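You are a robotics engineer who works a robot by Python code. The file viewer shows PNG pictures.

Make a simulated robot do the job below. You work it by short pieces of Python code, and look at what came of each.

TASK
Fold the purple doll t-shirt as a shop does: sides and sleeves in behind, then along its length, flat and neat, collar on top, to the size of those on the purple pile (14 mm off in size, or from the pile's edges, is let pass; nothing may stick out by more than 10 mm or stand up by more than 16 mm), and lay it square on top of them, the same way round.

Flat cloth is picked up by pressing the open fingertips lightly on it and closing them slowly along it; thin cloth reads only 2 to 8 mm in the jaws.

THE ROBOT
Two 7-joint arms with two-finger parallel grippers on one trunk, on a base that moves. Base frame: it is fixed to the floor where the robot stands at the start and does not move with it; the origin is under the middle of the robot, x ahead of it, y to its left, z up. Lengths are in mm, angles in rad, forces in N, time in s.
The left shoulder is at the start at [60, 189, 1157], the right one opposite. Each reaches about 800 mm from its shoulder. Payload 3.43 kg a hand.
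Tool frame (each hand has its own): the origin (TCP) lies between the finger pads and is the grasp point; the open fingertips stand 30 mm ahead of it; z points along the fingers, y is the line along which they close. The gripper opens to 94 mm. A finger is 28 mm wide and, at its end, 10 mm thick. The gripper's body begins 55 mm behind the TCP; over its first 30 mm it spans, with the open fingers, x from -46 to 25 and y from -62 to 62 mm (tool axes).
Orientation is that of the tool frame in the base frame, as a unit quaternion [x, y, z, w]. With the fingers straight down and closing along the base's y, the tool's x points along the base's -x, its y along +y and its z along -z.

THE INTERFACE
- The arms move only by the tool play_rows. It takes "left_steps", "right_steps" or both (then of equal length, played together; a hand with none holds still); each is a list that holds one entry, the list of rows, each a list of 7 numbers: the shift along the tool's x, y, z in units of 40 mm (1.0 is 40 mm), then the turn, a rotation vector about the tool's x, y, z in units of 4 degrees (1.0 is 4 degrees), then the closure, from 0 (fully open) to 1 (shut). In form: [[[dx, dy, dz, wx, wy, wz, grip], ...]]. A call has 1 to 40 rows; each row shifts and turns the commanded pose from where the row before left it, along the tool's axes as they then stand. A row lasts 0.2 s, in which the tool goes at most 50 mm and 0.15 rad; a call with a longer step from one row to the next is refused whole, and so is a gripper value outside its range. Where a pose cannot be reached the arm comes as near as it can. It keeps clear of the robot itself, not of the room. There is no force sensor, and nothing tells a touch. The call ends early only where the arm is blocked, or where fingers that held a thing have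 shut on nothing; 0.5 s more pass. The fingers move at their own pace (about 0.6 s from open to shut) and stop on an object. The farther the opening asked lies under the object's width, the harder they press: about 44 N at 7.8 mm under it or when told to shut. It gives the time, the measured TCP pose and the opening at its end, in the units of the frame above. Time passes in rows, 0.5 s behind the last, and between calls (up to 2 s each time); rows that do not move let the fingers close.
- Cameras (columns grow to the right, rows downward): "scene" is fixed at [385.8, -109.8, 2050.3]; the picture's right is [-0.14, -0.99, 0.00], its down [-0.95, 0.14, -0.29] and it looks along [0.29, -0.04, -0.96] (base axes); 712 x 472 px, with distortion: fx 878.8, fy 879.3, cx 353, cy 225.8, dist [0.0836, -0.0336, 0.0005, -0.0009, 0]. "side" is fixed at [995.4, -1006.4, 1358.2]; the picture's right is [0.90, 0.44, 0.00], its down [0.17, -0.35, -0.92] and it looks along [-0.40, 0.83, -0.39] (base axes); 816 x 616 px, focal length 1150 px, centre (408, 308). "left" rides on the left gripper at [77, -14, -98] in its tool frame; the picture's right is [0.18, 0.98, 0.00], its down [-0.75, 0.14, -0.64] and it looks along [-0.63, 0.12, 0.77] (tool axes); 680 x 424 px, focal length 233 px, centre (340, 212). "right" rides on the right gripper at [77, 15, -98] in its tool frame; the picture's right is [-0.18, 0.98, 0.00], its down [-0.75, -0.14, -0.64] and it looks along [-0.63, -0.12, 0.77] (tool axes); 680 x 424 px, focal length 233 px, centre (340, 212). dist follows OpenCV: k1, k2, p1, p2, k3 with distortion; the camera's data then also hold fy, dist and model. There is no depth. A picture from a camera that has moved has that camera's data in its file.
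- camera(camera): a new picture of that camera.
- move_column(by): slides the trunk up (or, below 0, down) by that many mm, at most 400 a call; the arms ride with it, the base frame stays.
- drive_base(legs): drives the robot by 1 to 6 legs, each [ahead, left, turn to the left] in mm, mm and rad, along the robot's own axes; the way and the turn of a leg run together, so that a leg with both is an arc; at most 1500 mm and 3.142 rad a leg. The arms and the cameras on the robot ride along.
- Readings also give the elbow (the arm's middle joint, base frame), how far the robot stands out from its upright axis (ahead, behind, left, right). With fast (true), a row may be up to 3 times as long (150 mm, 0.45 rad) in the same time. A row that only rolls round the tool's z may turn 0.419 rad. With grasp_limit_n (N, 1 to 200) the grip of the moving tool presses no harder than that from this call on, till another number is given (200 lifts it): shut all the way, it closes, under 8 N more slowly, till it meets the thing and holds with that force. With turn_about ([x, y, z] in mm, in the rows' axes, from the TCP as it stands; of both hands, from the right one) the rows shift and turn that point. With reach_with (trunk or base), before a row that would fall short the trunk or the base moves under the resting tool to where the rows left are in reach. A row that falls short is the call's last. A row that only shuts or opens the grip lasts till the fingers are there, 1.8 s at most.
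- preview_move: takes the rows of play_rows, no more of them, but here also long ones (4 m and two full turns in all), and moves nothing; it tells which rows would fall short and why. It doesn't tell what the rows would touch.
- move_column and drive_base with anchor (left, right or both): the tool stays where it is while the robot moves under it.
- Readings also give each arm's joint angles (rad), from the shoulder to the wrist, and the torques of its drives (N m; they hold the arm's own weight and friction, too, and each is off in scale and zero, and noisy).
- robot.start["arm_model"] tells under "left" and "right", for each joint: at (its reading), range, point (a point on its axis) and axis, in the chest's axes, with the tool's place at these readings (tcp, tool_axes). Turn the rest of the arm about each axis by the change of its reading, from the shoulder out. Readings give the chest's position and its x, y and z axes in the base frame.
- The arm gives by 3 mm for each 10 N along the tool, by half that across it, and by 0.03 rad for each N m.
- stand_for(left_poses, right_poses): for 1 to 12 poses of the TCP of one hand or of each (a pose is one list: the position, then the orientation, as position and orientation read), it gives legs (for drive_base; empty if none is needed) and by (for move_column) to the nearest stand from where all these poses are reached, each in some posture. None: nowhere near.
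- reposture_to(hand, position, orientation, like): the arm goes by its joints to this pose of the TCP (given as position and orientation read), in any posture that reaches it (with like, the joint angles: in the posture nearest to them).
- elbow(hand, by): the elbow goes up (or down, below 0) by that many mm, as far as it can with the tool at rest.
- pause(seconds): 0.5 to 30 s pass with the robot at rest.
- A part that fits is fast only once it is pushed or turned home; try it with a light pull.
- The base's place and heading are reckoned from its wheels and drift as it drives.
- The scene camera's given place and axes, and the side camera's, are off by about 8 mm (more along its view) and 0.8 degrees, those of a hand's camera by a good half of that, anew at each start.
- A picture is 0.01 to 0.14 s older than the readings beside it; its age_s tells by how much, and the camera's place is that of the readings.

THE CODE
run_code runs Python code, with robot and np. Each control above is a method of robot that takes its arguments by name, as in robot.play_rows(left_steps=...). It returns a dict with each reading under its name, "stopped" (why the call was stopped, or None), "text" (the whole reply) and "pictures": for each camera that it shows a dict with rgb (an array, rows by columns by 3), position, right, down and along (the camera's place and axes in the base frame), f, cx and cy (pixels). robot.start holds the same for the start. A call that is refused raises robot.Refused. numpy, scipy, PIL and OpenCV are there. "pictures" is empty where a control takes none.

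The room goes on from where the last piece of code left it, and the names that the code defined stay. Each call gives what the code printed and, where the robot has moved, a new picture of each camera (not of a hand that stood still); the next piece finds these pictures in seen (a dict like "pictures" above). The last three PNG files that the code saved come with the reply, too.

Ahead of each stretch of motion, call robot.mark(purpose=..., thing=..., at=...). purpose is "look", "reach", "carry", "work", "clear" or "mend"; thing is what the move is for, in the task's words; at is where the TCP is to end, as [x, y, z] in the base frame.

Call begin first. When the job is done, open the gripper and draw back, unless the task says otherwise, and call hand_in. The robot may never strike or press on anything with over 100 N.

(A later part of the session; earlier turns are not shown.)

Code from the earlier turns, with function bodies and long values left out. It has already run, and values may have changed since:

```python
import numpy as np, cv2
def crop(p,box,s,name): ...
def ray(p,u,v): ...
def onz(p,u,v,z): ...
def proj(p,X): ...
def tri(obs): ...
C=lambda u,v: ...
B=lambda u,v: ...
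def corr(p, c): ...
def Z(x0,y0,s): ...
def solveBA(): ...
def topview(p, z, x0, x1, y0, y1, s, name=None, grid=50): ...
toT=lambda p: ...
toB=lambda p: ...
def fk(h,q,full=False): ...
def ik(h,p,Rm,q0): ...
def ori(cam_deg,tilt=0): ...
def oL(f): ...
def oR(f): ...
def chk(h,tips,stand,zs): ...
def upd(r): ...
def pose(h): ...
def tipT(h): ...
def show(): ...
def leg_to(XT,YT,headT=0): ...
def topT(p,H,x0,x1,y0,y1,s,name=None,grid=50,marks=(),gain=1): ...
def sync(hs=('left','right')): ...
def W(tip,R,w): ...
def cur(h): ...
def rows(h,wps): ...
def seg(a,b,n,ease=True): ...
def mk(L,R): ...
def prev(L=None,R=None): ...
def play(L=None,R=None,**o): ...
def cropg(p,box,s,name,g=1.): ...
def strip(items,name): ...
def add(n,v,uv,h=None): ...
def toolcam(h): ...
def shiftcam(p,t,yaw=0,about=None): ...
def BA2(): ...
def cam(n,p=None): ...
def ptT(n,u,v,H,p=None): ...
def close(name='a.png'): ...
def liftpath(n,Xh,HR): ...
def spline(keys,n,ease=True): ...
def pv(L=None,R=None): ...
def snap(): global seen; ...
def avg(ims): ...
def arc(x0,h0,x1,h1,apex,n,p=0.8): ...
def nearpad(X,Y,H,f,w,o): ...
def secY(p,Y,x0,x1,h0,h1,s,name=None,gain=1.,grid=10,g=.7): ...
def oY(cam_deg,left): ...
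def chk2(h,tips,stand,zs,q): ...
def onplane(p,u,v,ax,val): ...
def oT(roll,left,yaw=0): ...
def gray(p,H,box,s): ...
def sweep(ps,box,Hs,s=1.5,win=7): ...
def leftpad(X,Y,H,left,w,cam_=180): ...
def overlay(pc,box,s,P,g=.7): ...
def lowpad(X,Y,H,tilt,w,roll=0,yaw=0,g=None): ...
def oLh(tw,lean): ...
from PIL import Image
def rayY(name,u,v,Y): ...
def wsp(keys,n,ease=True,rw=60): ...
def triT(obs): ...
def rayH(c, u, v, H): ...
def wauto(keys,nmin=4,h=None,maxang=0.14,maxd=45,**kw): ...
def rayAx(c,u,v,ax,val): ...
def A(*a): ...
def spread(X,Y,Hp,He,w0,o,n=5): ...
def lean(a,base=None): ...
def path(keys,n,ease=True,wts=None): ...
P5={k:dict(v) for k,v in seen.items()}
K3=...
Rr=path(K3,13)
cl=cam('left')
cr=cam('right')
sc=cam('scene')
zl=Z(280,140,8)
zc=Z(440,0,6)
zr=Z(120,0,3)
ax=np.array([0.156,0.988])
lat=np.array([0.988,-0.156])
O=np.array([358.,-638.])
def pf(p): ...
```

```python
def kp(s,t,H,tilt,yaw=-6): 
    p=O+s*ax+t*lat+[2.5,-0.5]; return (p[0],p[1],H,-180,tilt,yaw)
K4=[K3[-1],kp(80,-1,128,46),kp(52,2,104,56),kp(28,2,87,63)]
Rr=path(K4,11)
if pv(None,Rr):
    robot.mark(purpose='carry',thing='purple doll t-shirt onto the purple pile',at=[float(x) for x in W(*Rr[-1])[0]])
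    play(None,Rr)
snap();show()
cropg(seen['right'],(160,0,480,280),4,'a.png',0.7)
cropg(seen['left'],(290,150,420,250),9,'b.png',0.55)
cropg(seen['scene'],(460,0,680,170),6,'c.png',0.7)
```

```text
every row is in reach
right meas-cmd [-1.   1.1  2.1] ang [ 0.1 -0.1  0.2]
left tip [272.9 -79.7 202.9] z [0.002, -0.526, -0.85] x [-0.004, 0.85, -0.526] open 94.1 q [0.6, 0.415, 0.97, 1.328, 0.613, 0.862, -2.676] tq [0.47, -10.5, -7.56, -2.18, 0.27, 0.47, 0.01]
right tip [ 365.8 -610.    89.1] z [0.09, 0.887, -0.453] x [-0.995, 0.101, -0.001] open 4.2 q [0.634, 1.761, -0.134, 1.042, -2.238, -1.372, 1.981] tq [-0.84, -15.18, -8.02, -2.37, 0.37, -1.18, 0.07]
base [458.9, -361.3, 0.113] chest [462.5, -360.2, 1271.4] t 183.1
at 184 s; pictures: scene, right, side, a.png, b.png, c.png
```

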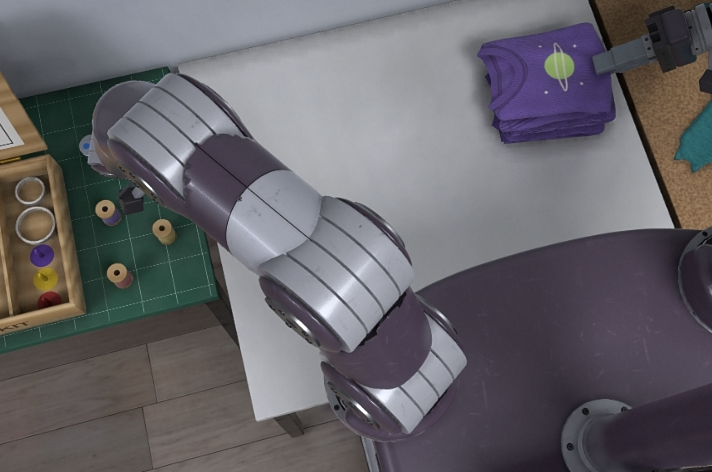

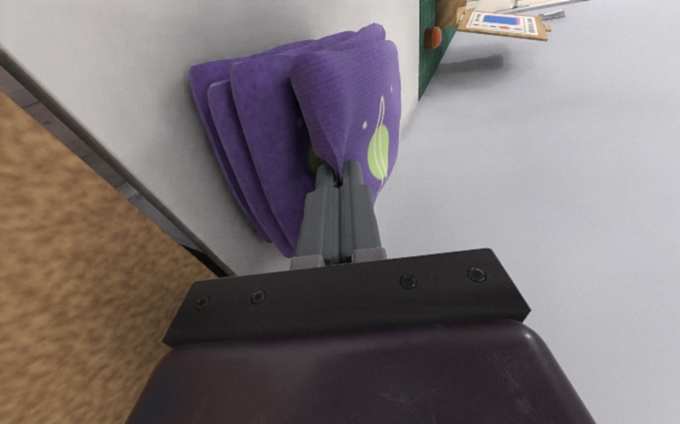

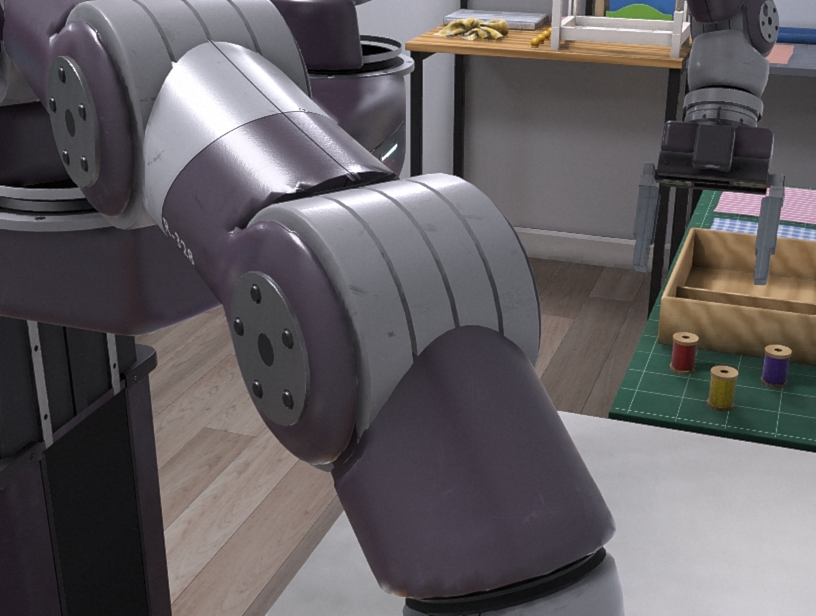

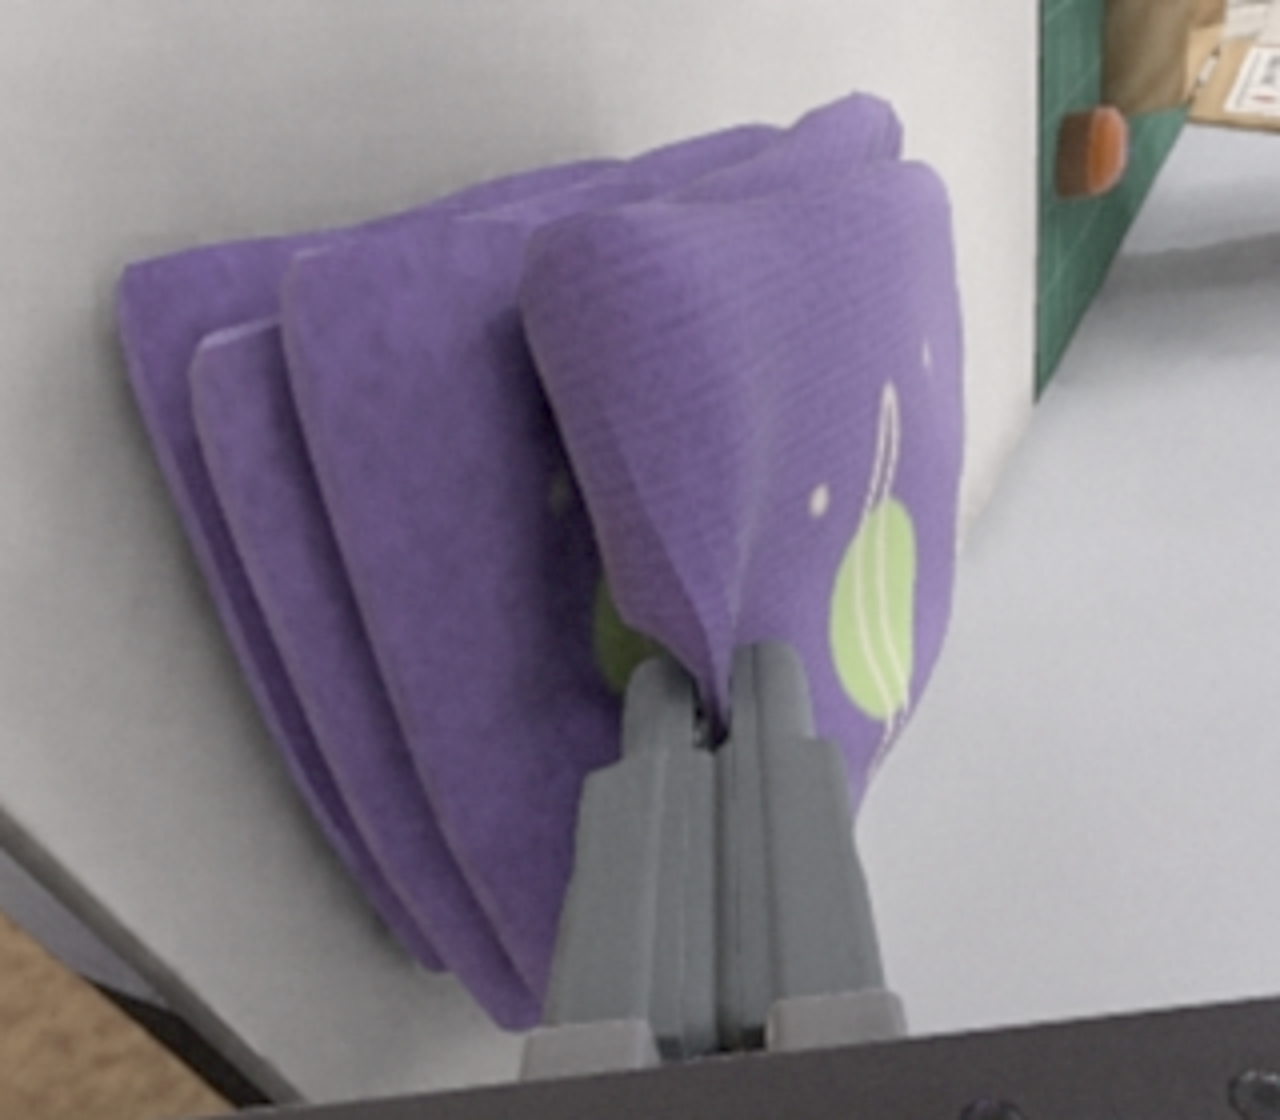

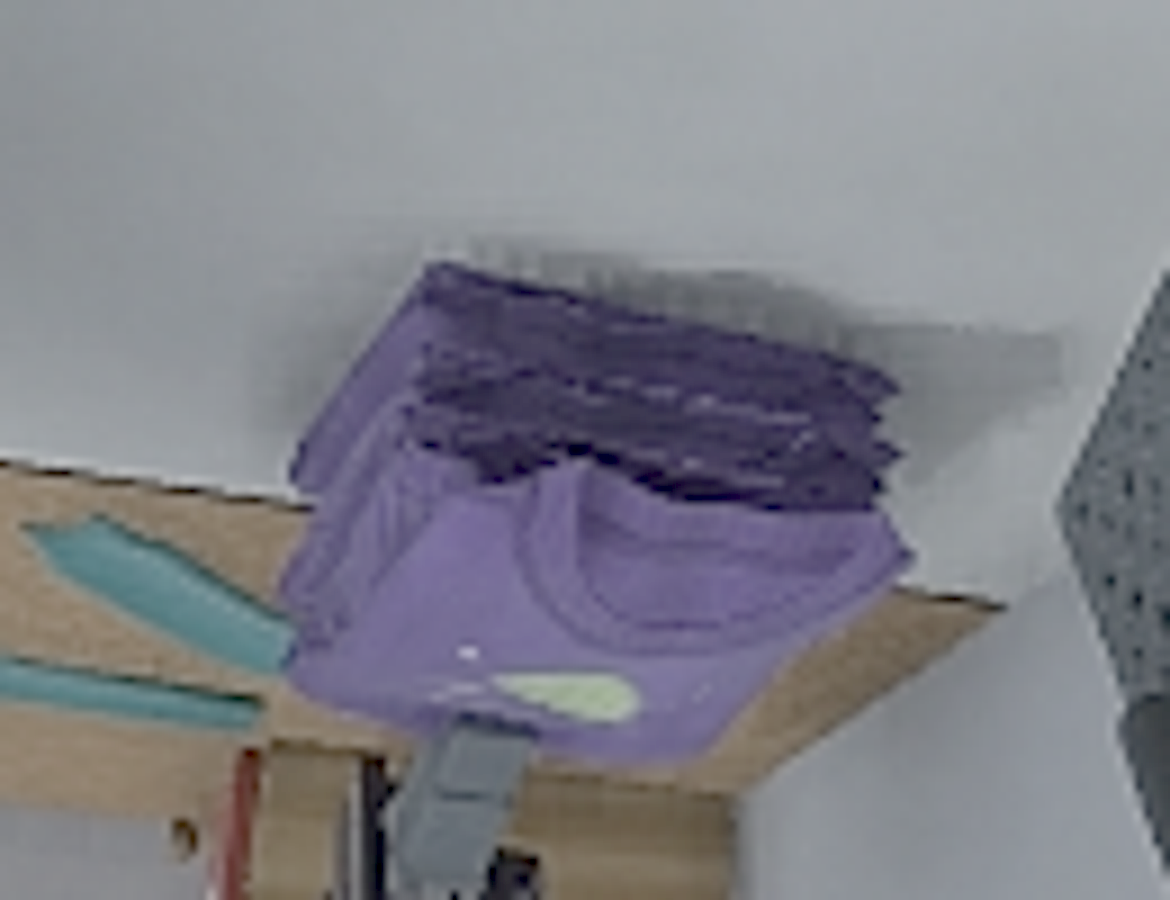

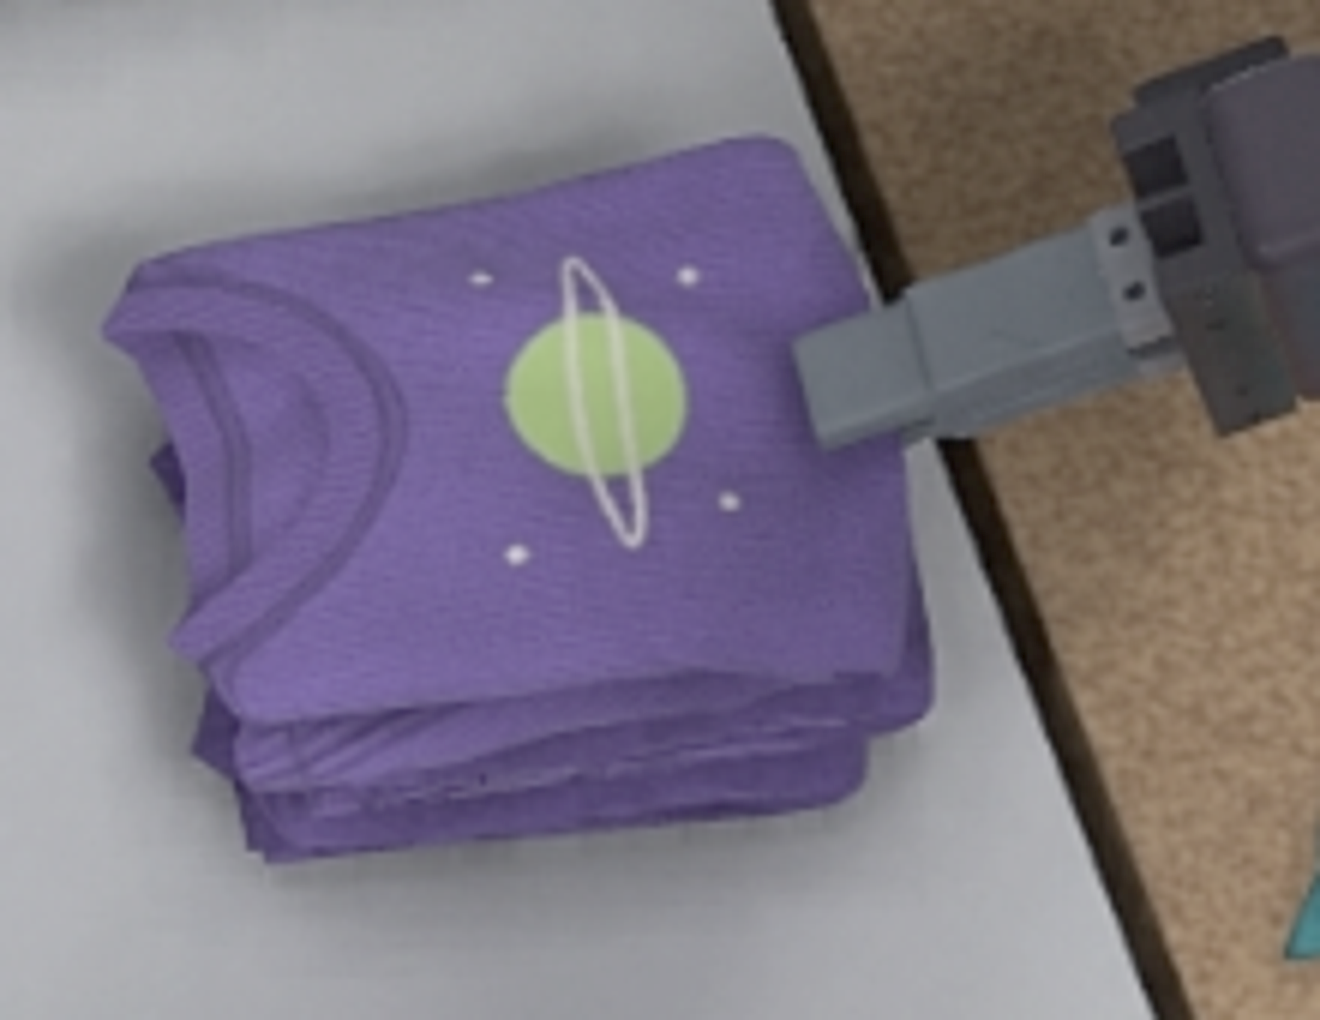

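```python
P8={k:dict(v) for k,v in seen.items()}
cl=cam('left');cr=cam('right');sc=cam('scene')
zl=Z(290,150,9); zc=Z(460,0,6); zr=Z(160,0,4)
for nm,a,b in [('planet',(570,696),(597,394)),('starNc',(468,652),(517,554)),('starFc',(703,693),(481,277)),('tipN',(580,458),(170,643)),('tipF',(880,512),(103,332)),('shN',(455,497),(245,722)),('shF',(912,555),(140,268)),('hemN',(405,445),(255,785)),('foldN',(287,670),(895,672))]:
    t=triT([(cl,*zl(*a)),(sc,*zc(*b))]); print(nm,t,pf(t))
for nm,a,b in [('planet',(874,610),(597,394)),('starNf',(820,500),(729,501)),('starNc',(927,355),(517,554)),('ringN',(889,385),(633,546)),('hemN',(858,95),(255,785)),('shN',(925,162),(245,722)),('foldN',(600,212),(895,672))]:
    t=triT([(cr,*zr(*a)),(sc,*zc(*b))]); print('R',nm,t,pf(t))
for nm,a,Hs in [('bottom corner',(125,268),(3,10)),('mid corner',(203,343),(22,30)),('top corner',(295,255),(42,50)),('my corner',(535,235),(65,72)),('bottom far',(430,968),(3,10)),('mid far',(510,1028),(22,30))]:
    print(nm,[pf(rayH(cr,*zr(*a),H)) for H in Hs])
for nm,a,Hs in [('far edge',(400,215),(75,85)),('far edge2',(600,175),(75,85)),('foldF',(775,138),(80,90)),('nose',(850,265),(85,95)),('nose2',(908,530),(85,95)),('near',(660,675),(75,85))]:
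    print(nm,[pf(rayH(sc,*zc(*a),H)) for H in Hs])
```

```text
planet (array([ 375.7, -550.6,  102.7]), [0.0, 0.0]) [ 89.1   3.9 102.7]
starNc (array([ 339.2, -518.2,  102.9]), [0.4, 0.4]) [115.4 -37.3 102.9]
starFc (array([ 413.1, -533.5,  101.5]), [0.9, 0.9]) [111.8  38.1 101.5]
tipN (array([ 351.5, -438.9,   71. ]), [0.1, 0.1]) [195.7 -37.5  71. ]
tipF (array([ 436.3, -447.9,   70.7]), [1.8, 1.8]) [200.   47.7  70.7]
shN (array([ 321.5, -447. ,   83.3]), [0.1, 0.1]) [183.  -65.9  83.3]
shF (array([ 449.3, -460.5,   76.4]), [0.9, 0.9]) [189.6  62.5  76.4]
hemN (array([ 308.4, -447.7,   71.3]), [1.1, 1.1]) [180.3 -78.7  71.3]
foldN (array([ 291.9, -600.8,   92.1]), [1.2, 1.2]) [ 26.4 -71.1  92.1]
R planet (array([ 380.3, -554.5,   93.2]), [0.5, 0.5]) [86.   9.  93.2]
R starNf (array([ 344.6, -576.1,   94.9]), [1.3, 1.3]) [ 59.1 -22.9  94.9]
R starNc (array([ 343.3, -520.9,   96.6]), [1.0, 1.0]) [113.4 -32.8  96.6]
R ringN (array([ 337.7, -548.3,   98.2]), [1.3, 1.3]) [ 85.5 -34.   98.2]
R hemN (array([ 312.1, -450.5,   62. ]), [0.8, 0.8]) [178.1 -74.6  62. ]
R shN (array([ 325.7, -449.4,   75.9]), [1.1, 1.1]) [181.3 -61.3  75.9]
R foldN (array([ 294.8, -603.5,   85.7]), [1.7, 1.7]) [ 24.2 -67.8  85.7]
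bottom corner [array([ 20.2, -69.5,   3. ]), array([ 15.5, -69.5,  10. ])]
mid corner [array([ 13.9, -59.3,  22. ]), array([  8.1, -59.9,  30. ])]
top corner [array([ 18. , -67.4,  42. ]), array([ 10.9, -67.6,  50. ])]
my corner [array([ 39.6, -64.5,  65. ]), array([ 30.3, -64.8,  72. ])]
bottom far [array([16.4, 74.2,  3. ]), array([11.8, 67.7, 10. ])]
mid far [array([16.7, 88.7, 22. ]), array([10.7, 79.4, 30. ])]
far edge [array([120. ,  74.4,  75. ]), array([122.8,  68.9,  85. ])]
far edge2 [array([67.1, 80.8, 75. ]), array([70.3, 75.3, 85. ])]
foldF [array([22.3, 84.2, 80. ]), array([25.9, 78.7, 90. ])]
nose [array([11.6, 43.8, 85. ]), array([15.3, 38.6, 95. ])]
nose2 [array([ 10.7, -30.5,  85. ]), array([ 14.4, -35.1,  95. ])]
near [array([ 75.7, -59.1,  75. ]), array([ 78.9, -63.4,  85. ])]
at 184 s; pictures: none, as the robot has not moved
```

```python
K5=[K4[-1],kp(18,1.3,81,65),kp(11.5,1,74.5,65)]
Rr=path(K5,6)
def rel(s,t,H,tilt,w,g=None,yaw=-6):
    p=O+s*ax+t*lat+[2.5,-0.5]; R=oT(-180,tilt,yaw); y=R.as_matrix()[:,1]; y=y if y[2]>0 else -y
    return (np.r_[p,H]+y*w/2,R,w if g is None else g)
print(Rr[-1][0],rel(11.5-0.9,1,74.5-1.9,65,4.2)[0])
out=[rel(10.6,1,72.6,65,22),rel(-12,1,72,58,30),rel(-18,1,90,45,40)]
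print(pv(None,Rr+out))
robot.mark(purpose='carry',thing='purple doll t-shirt onto the purple pile',at=[float(x) for x in W(*Rr[-1])[0]])
play(None,Rr)
snap();show()
cropg(seen['right'],(160,0,480,280),4,'a.png',0.7)
cropg(seen['left'],(290,150,420,250),9,'b.png',0.55)
cropg(seen['scene'],(460,0,680,170),6,'c.png',0.7)
```

```text
[ 363.3 -627.3   74.5] [ 363.2 -627.3   74.5]
every row is in reach
True
right meas-cmd [-1.4  1.2  1.8] ang [ 0.1  0.1 -0.1]
left tip [272.9 -79.7 202.9] z [0.002, -0.526, -0.85] x [-0.004, 0.85, -0.526] open 94.1 q [0.6, 0.415, 0.97, 1.328, 0.613, 0.862, -2.676] tq [0.31, -10.56, -7.71, -2.26, 0.27, 0.54, 0.01]
right tip [ 361.9 -626.1   76.4] z [0.095, 0.902, -0.421] x [-0.994, 0.106, 0.002] open 4.2 q [0.672, 1.881, -0.166, 0.874, -2.262, -1.466, 2.033] tq [-0.51, -15.5, -8.37, -2.42, 0.48, -0.98, 0.0]
base [458.9, -361.3, 0.113] chest [462.5, -360.2, 1271.4] t 187.4
at 187 s; pictures: scene, right, side, a.png, b.png, c.png
```

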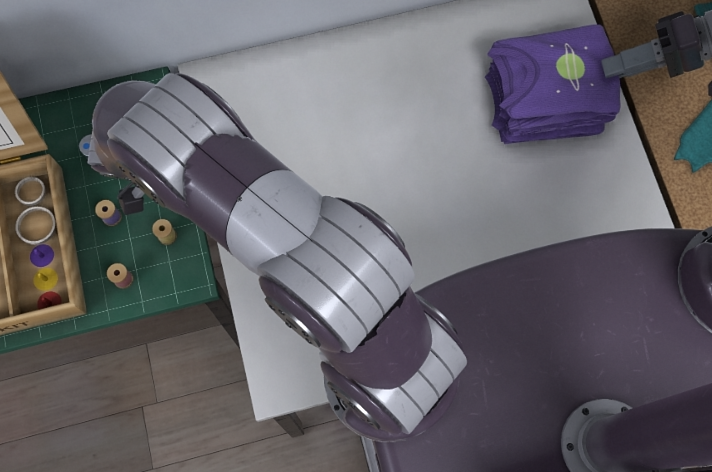

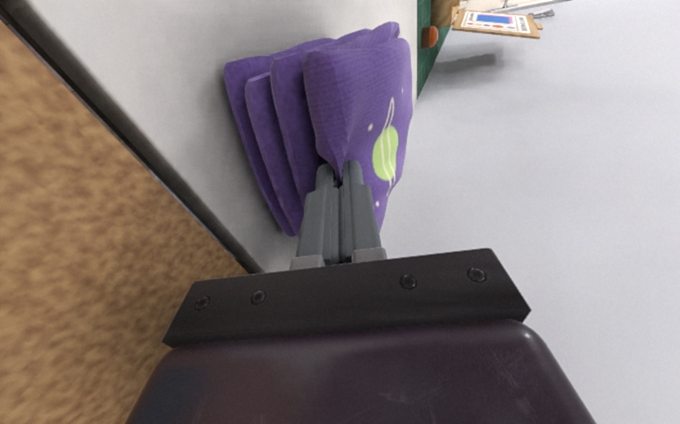

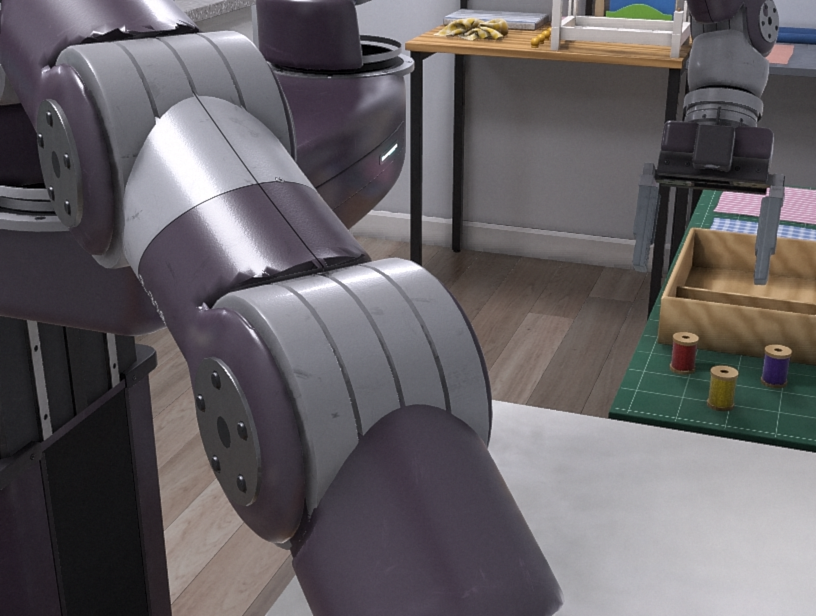

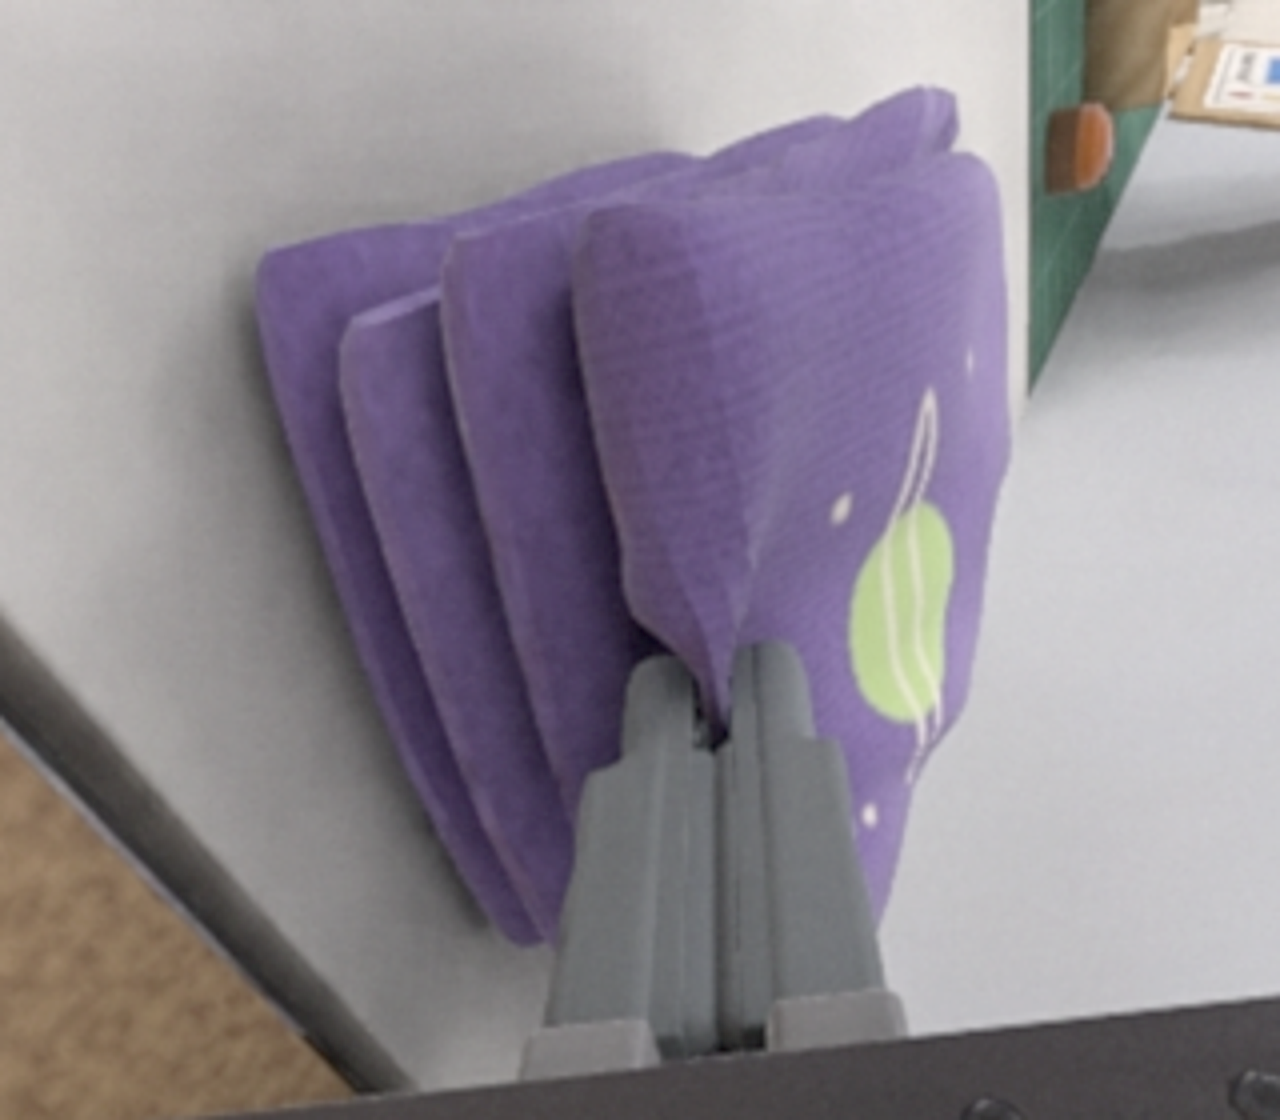

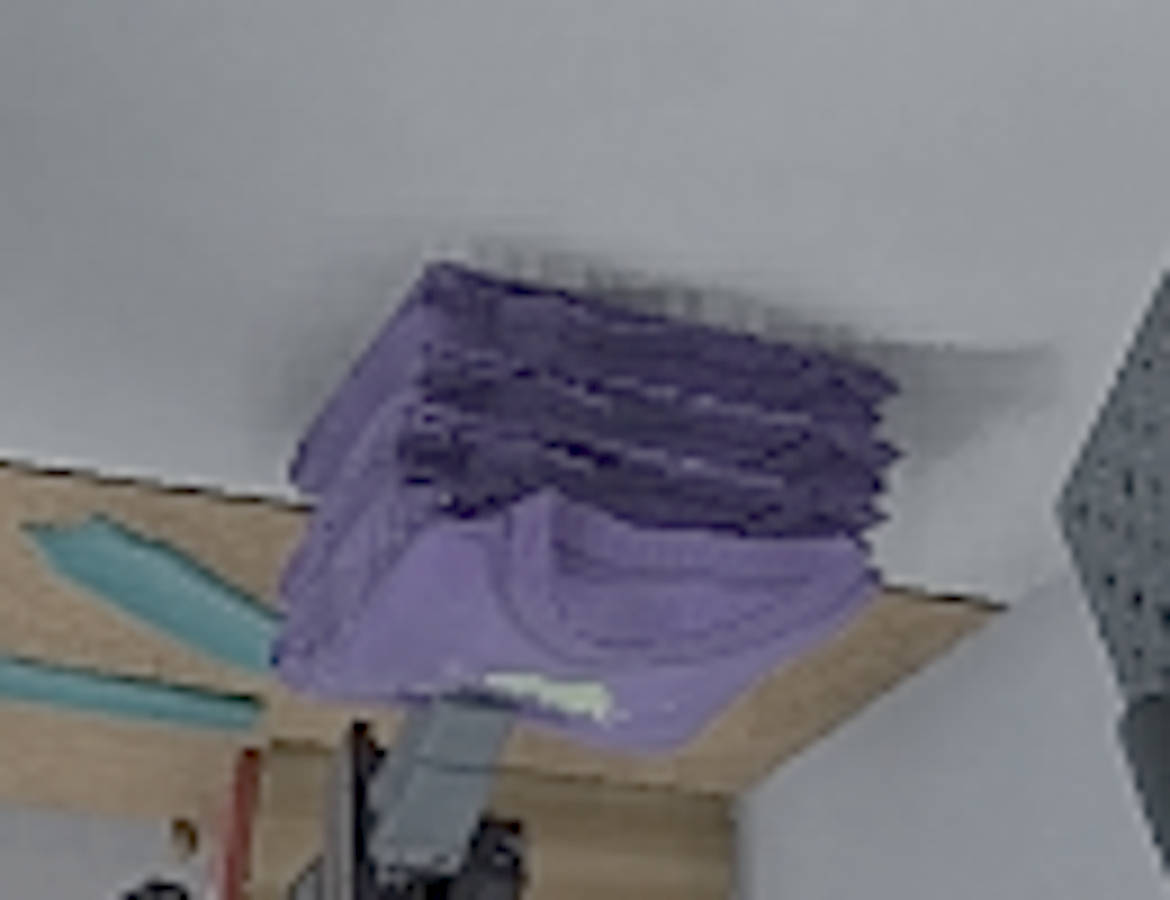

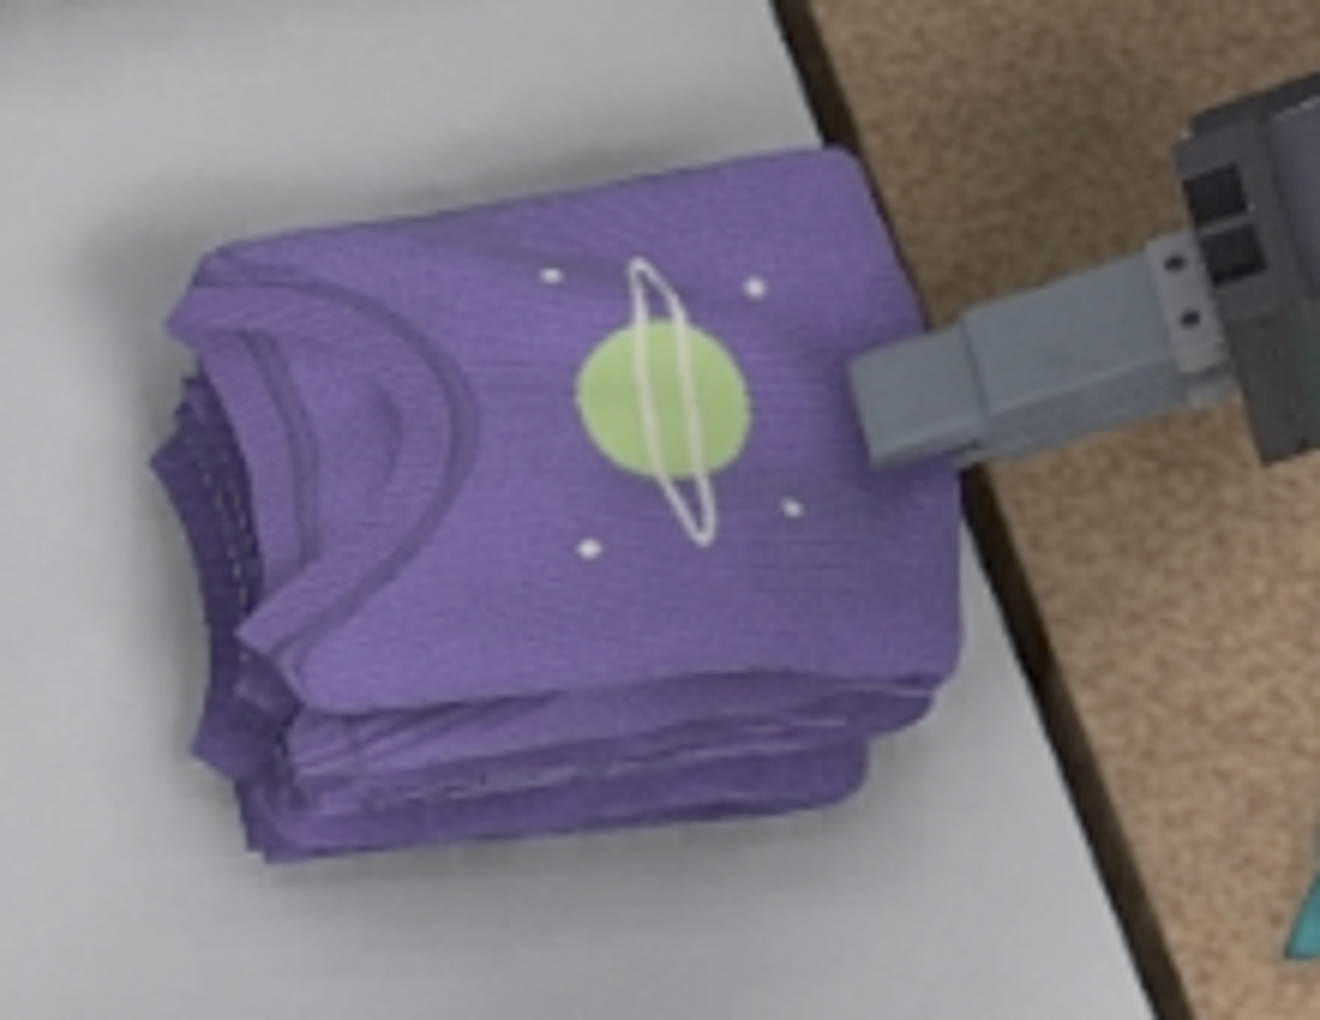

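```python
P9={k:dict(v) for k,v in seen.items()}
cl=cam('left');cr=cam('right');sc=cam('scene')
for nm,a,b in [('planet',(550,690),(663,400)),('tipN',(547,490),(238,636)),('tipF',(850,538),(165,325)),('shN',(430,535),(310,708)),('shF',(880,577),(215,252)),('foldN',(277,665),(950,675)),('pile tipN bottom',(505,275),(192,752))]:
    t=triT([(cl,*zl(*a)),(sc,*zc(*b))]); print(nm,t,pf(t))
for nm,a,b in [('planet',(900,612),(663,400)),('starNf',(841,509),(792,508)),('starFf',(869,815),(755,288)),('starNc',(969,360),(590,548)),('ringN',(929,390),(705,544)),('hemN',(925,88),(295,775)),('shN',(975,155),(310,708)),('foldN',(650,205),(950,675))]:
    t=triT([(cr,*zr(*a)),(sc,*zc(*b))]); print('R',nm,t,pf(t))
# stereo from the two right-camera stops for the pile's corners
c8=cam('right',P8['right'])
for nm,a,b in [('bottom',(125,268),(262,255)),('mid',(203,343),(355,320)),('top',(295,255),(458,235))]:
    print(nm,pf(triT([(c8,*zr(*a)),(cr,*zr(*b))])))
for nm,a,Hs in [('far edge',(450,215),(75,85)),('far edge2',(650,178),(75,85)),('foldF',(835,148),(72,82)),('nose',(905,270),(72,82)),('nose2',(960,540),(72,82)),('near',(740,672),(75,85))]:
    print(nm,[pf(rayH(sc,*zc(*a),H)) for H in Hs])
print('sil R')
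for a in [(995,190),(1005,330),(1008,460),(985,600),(968,705),(915,790),(880,915)]:
    print(a,[pf(rayH(cr,*zr(*a),H)).tolist() for H in (85,90,95,100)])
print(toT(cr['position'])-[0,0,777])
```

```text
planet (array([ 372.6, -567.9,   96.8]), [0.1, 0.1]) [71.5  3.5 96.8]
tipN (array([ 346.9, -454.6,   75.1]), [0.5, 0.5]) [179.5 -39.6  75.1]
tipF (array([ 433.2, -462.8,   73.4]), [1.5, 1.5]) [184.8  47.   73.4]
shN (array([ 318.2, -461.6,   89.5]), [0.5, 0.5]) [168.1 -66.8  89.5]
shF (array([ 448., -480.,   77.]), [1.4, 1.4]) [170.1  64.3  77. ]
foldN (array([ 289.4, -615.5,   86.9]), [1.0, 1.0]) [ 11.5 -71.3  86.9]
pile tipN bottom (array([ 334.8, -448.6,   20.7]), [6.1, 6.1]) [183.5 -52.5  20.7]
R planet (array([ 376.7, -571.6,   88.1]), [0.3, 0.3]) [68.5  8.1 88.1]
R starNf (array([ 341.9, -593.4,   87.3]), [1.3, 1.3]) [ 41.6 -22.9  87.3]
R starFf (array([ 401. , -604.1,   88.3]), [1.4, 1.4]) [40.2 37.2 88.3]
R starNc (array([ 340.8, -539. ,   95.4]), [1.1, 1.1]) [ 95.1 -32.4  95.4]
R ringN (array([ 334.9, -566.5,   95.2]), [1.2, 1.2]) [ 67.  -34.   95.2]
R hemN (array([ 310.7, -459. ,   68.4]), [0.0, 0.0]) [169.5 -74.7  68.4]
R shN (array([ 323.3, -464.6,   80.3]), [0.9, 0.9]) [165.9 -61.3  80.3]
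R foldN (array([ 291.9, -618.5,   79.9]), [1.0, 1.0]) [  9.  -68.3  79.9]
bottom [ 14.6 -69.5  11.3]
mid [  4.5 -60.5  34.9]
top [  8.4 -67.8  52.8]
far edge [array([107.3,  73.1,  75. ]), array([110.2,  67.7,  85. ])]
far edge2 [array([54.5, 78.7, 75. ]), array([57.8, 73.2, 85. ])]
foldF [array([ 4.5, 84.3, 72. ]), array([ 8.2, 78.8, 82. ])]
nose [array([-7. , 47.8, 72. ]), array([-3.1, 42.6, 82. ])]
nose2 [array([ -6.7, -28.6,  72. ]), array([ -2.9, -33.1,  82. ])]
near [array([ 55.8, -60.3,  75. ]), array([ 59.1, -64.6,  85. ])]
sil R
(995, 190) [[167.7, -53.0, 85.0], [144.2, -54.6, 90.0], [120.7, -56.1, 95.0], [97.2, -57.7, 100.0]]
(1005, 330) [[182.0, -20.6, 85.0], [157.3, -25.0, 90.0], [132.6, -29.4, 95.0], [107.8, -33.7, 100.0]]
(1008, 460) [[189.7, 15.3, 85.0], [164.3, 7.8, 90.0], [138.9, 0.3, 95.0], [113.5, -7.2, 100.0]]
(985, 600) [[160.5, 46.2, 85.0], [137.6, 36.1, 90.0], [114.7, 25.9, 95.0], [91.9, 15.7, 100.0]]
(968, 705) [[139.1, 69.4, 85.0], [118.1, 57.2, 90.0], [97.0, 45.0, 95.0], [76.0, 32.9, 100.0]]
(915, 790) [[83.7, 62.4, 85.0], [67.5, 50.8, 90.0], [51.3, 39.3, 95.0], [35.0, 27.7, 100.0]]
(880, 915) [[52.1, 76.7, 85.0], [38.6, 63.9, 90.0], [25.1, 51.1, 95.0], [11.6, 38.3, 100.0]]
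[ 271.6 -729.3  142.7]
at 187 s; pictures: none, as the robot has not moved
```

```python
def tp(s,t,H,roll=-90,tilt=5,w=94,yaw=-9):
    p=O+s*ax+t*lat+[2.5,-0.5]; return (np.r_[p,H],oT(roll,tilt,yaw),w)
k=kp(11.5,-1,74,65); R1=[(A(*k[:3]),oT(*k[3:]),0)]
k=kp(11.5,-3,73.5,65); R1+=[(A(*k[:3]),oT(*k[3:]),0)]
R2=[rel(10.6,-3,71.6,65,4.2,g=12),rel(10.6,-3,71.4,64.5,12,g=20),rel(10.4,-3,71,64,20,g=26),rel(7,-3,70.5,63,26,g=28),rel(0,-3,70,61,28),rel(-8,-3,70,59,28),rel(-15,-3,72,56,28)]
R3=wauto([R2[-1],rel(-22,-3,95,46,30),tp(0,-1,135,-150,28,44),tp(45,1,150,-112,13,56),tp(80,2,140,-90,5,60)],14)
print(len(R3))
if pv(None,R1+R2+R3):
    robot.mark(purpose='carry',thing='purple doll t-shirt onto the purple pile',at=[float(x) for x in W(*R1[-1])[0]])
    play(None,R1)
    robot.mark(purpose='clear',thing='purple doll t-shirt',at=[float(x) for x in W(*R2[-1])[0]])
    play(None,R2)
snap();show()
cropg(seen['right'],(160,0,480,280),4,'a.png',0.7)
cropg(seen['scene'],(460,0,680,170),6,'c.png',0.7)
```

```text
23
every row is in reach
right meas-cmd [-1.   1.4  2. ] ang [ 0.1  0.2 -0.2]
right meas-cmd [-1.4  0.7  2.5] ang [ 0.2 -0.  -0. ]
left tip [272.9 -79.7 202.9] z [0.002, -0.526, -0.85] x [-0.004, 0.85, -0.526] open 94.1 q [0.6, 0.415, 0.97, 1.328, 0.613, 0.862, -2.676] tq [0.1, -10.38, -7.86, -2.46, 0.24, 0.52, -0.01]
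right tip [ 354.6 -644.3   86.2] z [0.087, 0.826, -0.556] x [-0.994, 0.105, -0.0] open 28.3 q [0.681, 1.682, -0.119, 1.107, -2.323, -1.274, 1.979] tq [-1.07, -15.23, -8.08, -2.56, 0.25, -1.02, 0.04]
base [458.9, -361.3, 0.113] chest [462.4, -360.2, 1271.3] t 190.6
at 191 s; pictures: scene, right, side, a.png, c.png
```

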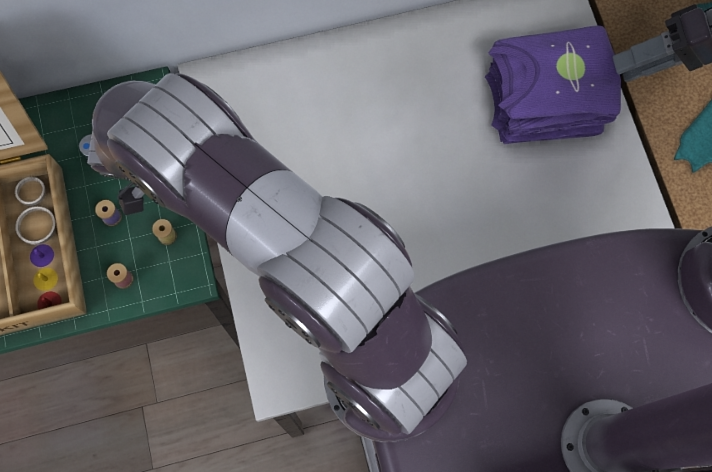

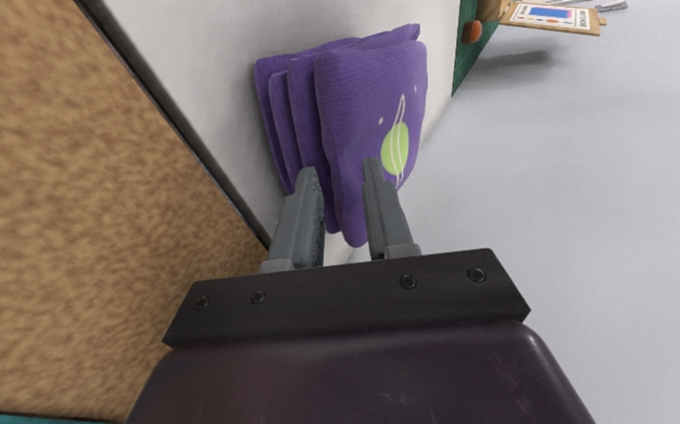

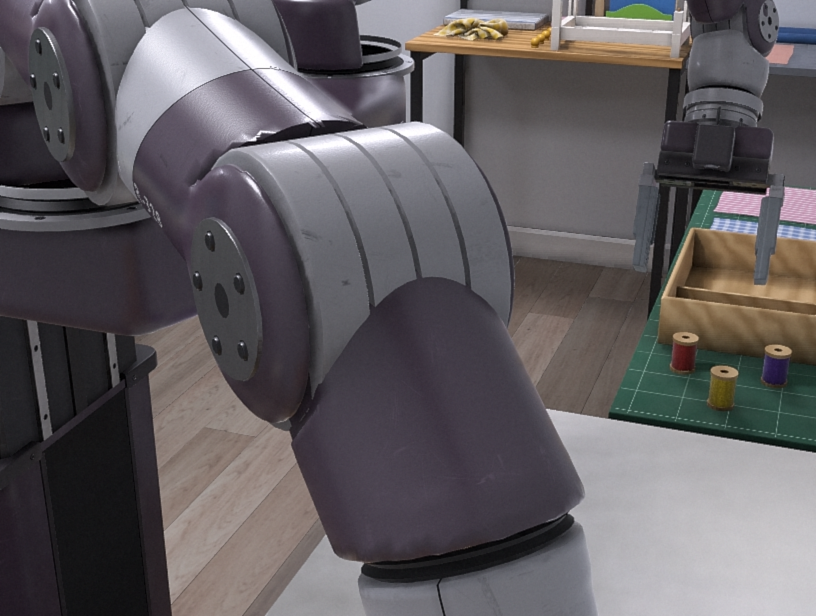

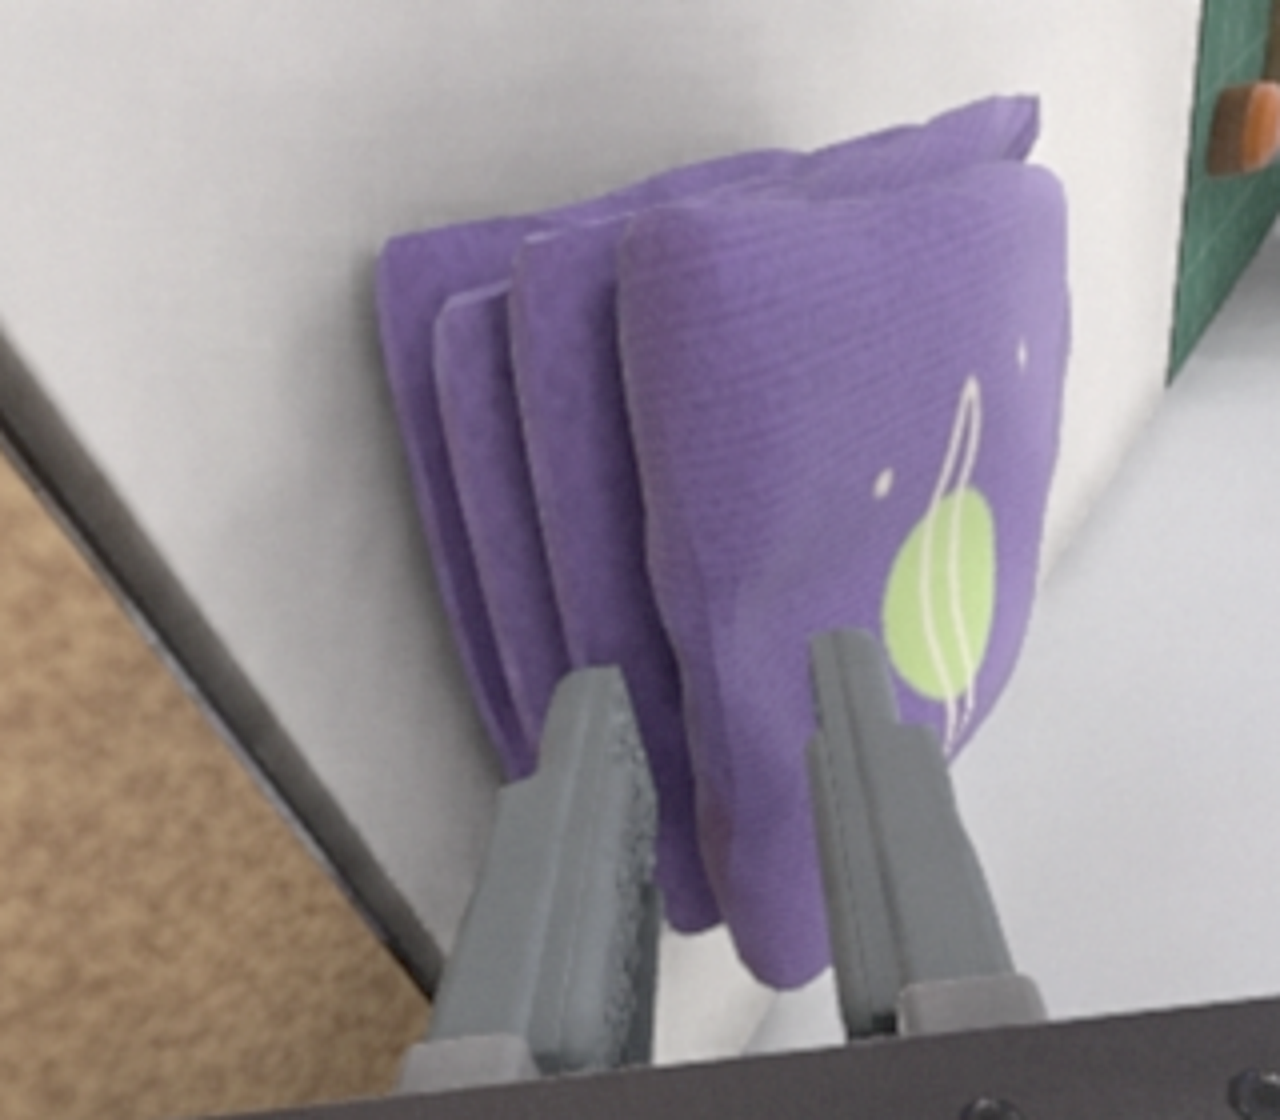

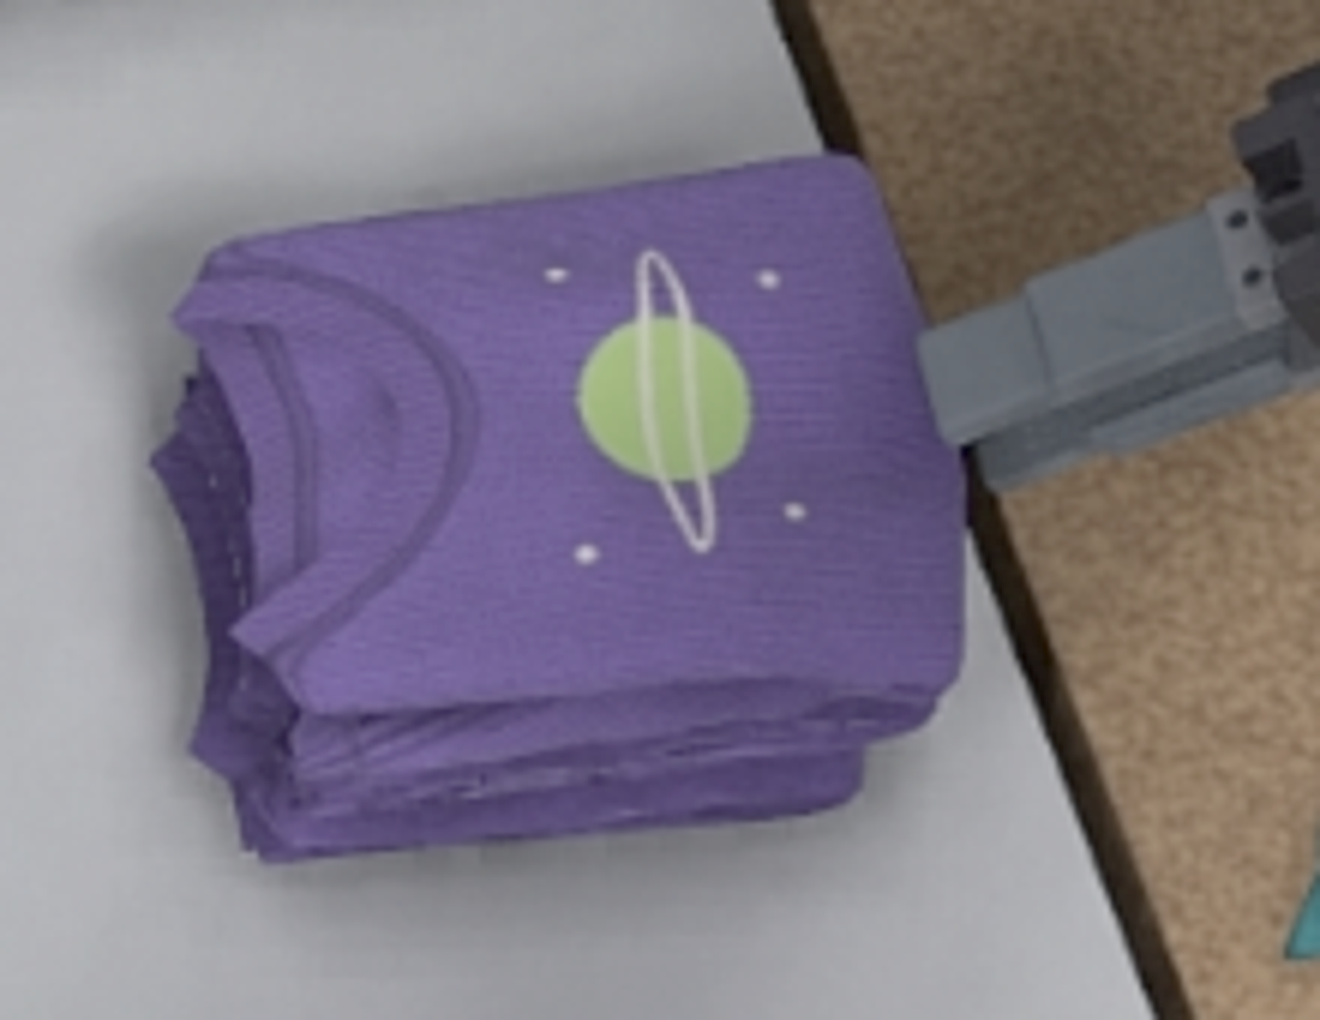

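```python
P10={k:dict(v) for k,v in seen.items()}
a=np.array(Image.fromarray(P5['scene']['rgb']).crop((480,95,630,155)).resize((1200,480),Image.BICUBIC))
b=np.array(Image.fromarray(P10['scene']['rgb']).crop((480,95,630,155)).resize((1200,480),Image.BICUBIC))
g=lambda x:(255*(x/255.)**0.7).astype(np.uint8)
Image.fromarray(np.vstack([g(a),g(b)])).save('a.png')
cl=cam('left');cr=cam('right');sc=cam('scene')
for nm,a,b in [('planet',(940,595),(665,398)),('starNf',(883,484),(795,511)),('starNc',(1022,356),(586,553)),('ringN',(972,380),(703,551)),('hemN',(1036,98),(293,720)),('hemNlow',(995,98),(295,778)),('shN',(1040,167),(310,710))]:
    t=triT([(cr,*zr(*a)),(sc,*zc(*b))]); print('R',nm,t,pf(t))
c9=cam('right',P9['right'])
for nm,a,b in [('bottom',(262,255),(388,242)),('mid',(355,320),(450,299)),('top',(458,235),(528,237))]:
    print(nm,pf(triT([(c9,*zr(*a)),(cr,*zr(*b))])))
cropg(seen['left'],(290,150,420,250),9,'b.png',0.55)
print('sil R',toT(cr['position'])-[0,0,777])
for a in [(1066,200),(1070,320),(1055,470),(1035,600),(1005,700),(950,765)]:
    print(a,[pf(rayH(cr,*zr(*a),H)).tolist() for H in (80,85,90,95)])
```

```text
R planet (array([ 376.2, -571.4,   89.8]), [0.2, 0.2]) [68.6  7.6 89.8]
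R starNf (array([ 339.6, -592.5,   90.5]), [1.2, 1.2]) [ 42.1 -25.3  90.5]
R starNc (array([ 339.8, -537.6,   95.6]), [1.2, 1.2]) [ 96.4 -33.6  95.6]
R ringN (array([ 333. , -565.1,   96.2]), [1.4, 1.4]) [ 68.1 -36.1  96.2]
R hemN (array([ 317. , -460.6,   73.8]), [5.4, 5.4]) [168.9 -68.2  73.8]
R hemNlow (array([ 311.3, -460.5,   62.2]), [0.9, 0.9]) [168.1 -73.8  62.2]
R shN (array([ 324.3, -466. ,   74.6]), [0.3, 0.3]) [164.7 -60.1  74.6]
bottom [ 33.6 -69.9 -10.1]
mid [ 14.7 -60.9  24.7]
top [  6.8 -68.7  54. ]
sil R [ 265.5 -736.   168.7]
(1066, 200) [[169.5, -52.0, 80.0], [153.7, -53.4, 85.0], [137.9, -54.7, 90.0], [122.0, -56.1, 95.0]]
(1070, 320) [[179.1, -23.6, 80.0], [162.7, -26.6, 85.0], [146.4, -29.6, 90.0], [130.0, -32.5, 95.0]]
(1055, 470) [[174.2, 14.6, 80.0], [158.1, 9.5, 85.0], [142.0, 4.4, 90.0], [125.9, -0.7, 95.0]]
(1035, 600) [[162.5, 50.0, 80.0], [147.1, 42.9, 85.0], [131.6, 35.8, 90.0], [116.2, 28.7, 95.0]]
(1005, 700) [[139.2, 72.6, 80.0], [125.0, 64.2, 85.0], [110.9, 55.9, 90.0], [96.8, 47.5, 95.0]]
(950, 765) [[96.9, 70.8, 80.0], [85.2, 62.5, 85.0], [73.4, 54.2, 90.0], [61.7, 45.9, 95.0]]
at 191 s; pictures: a.png, b.png
```

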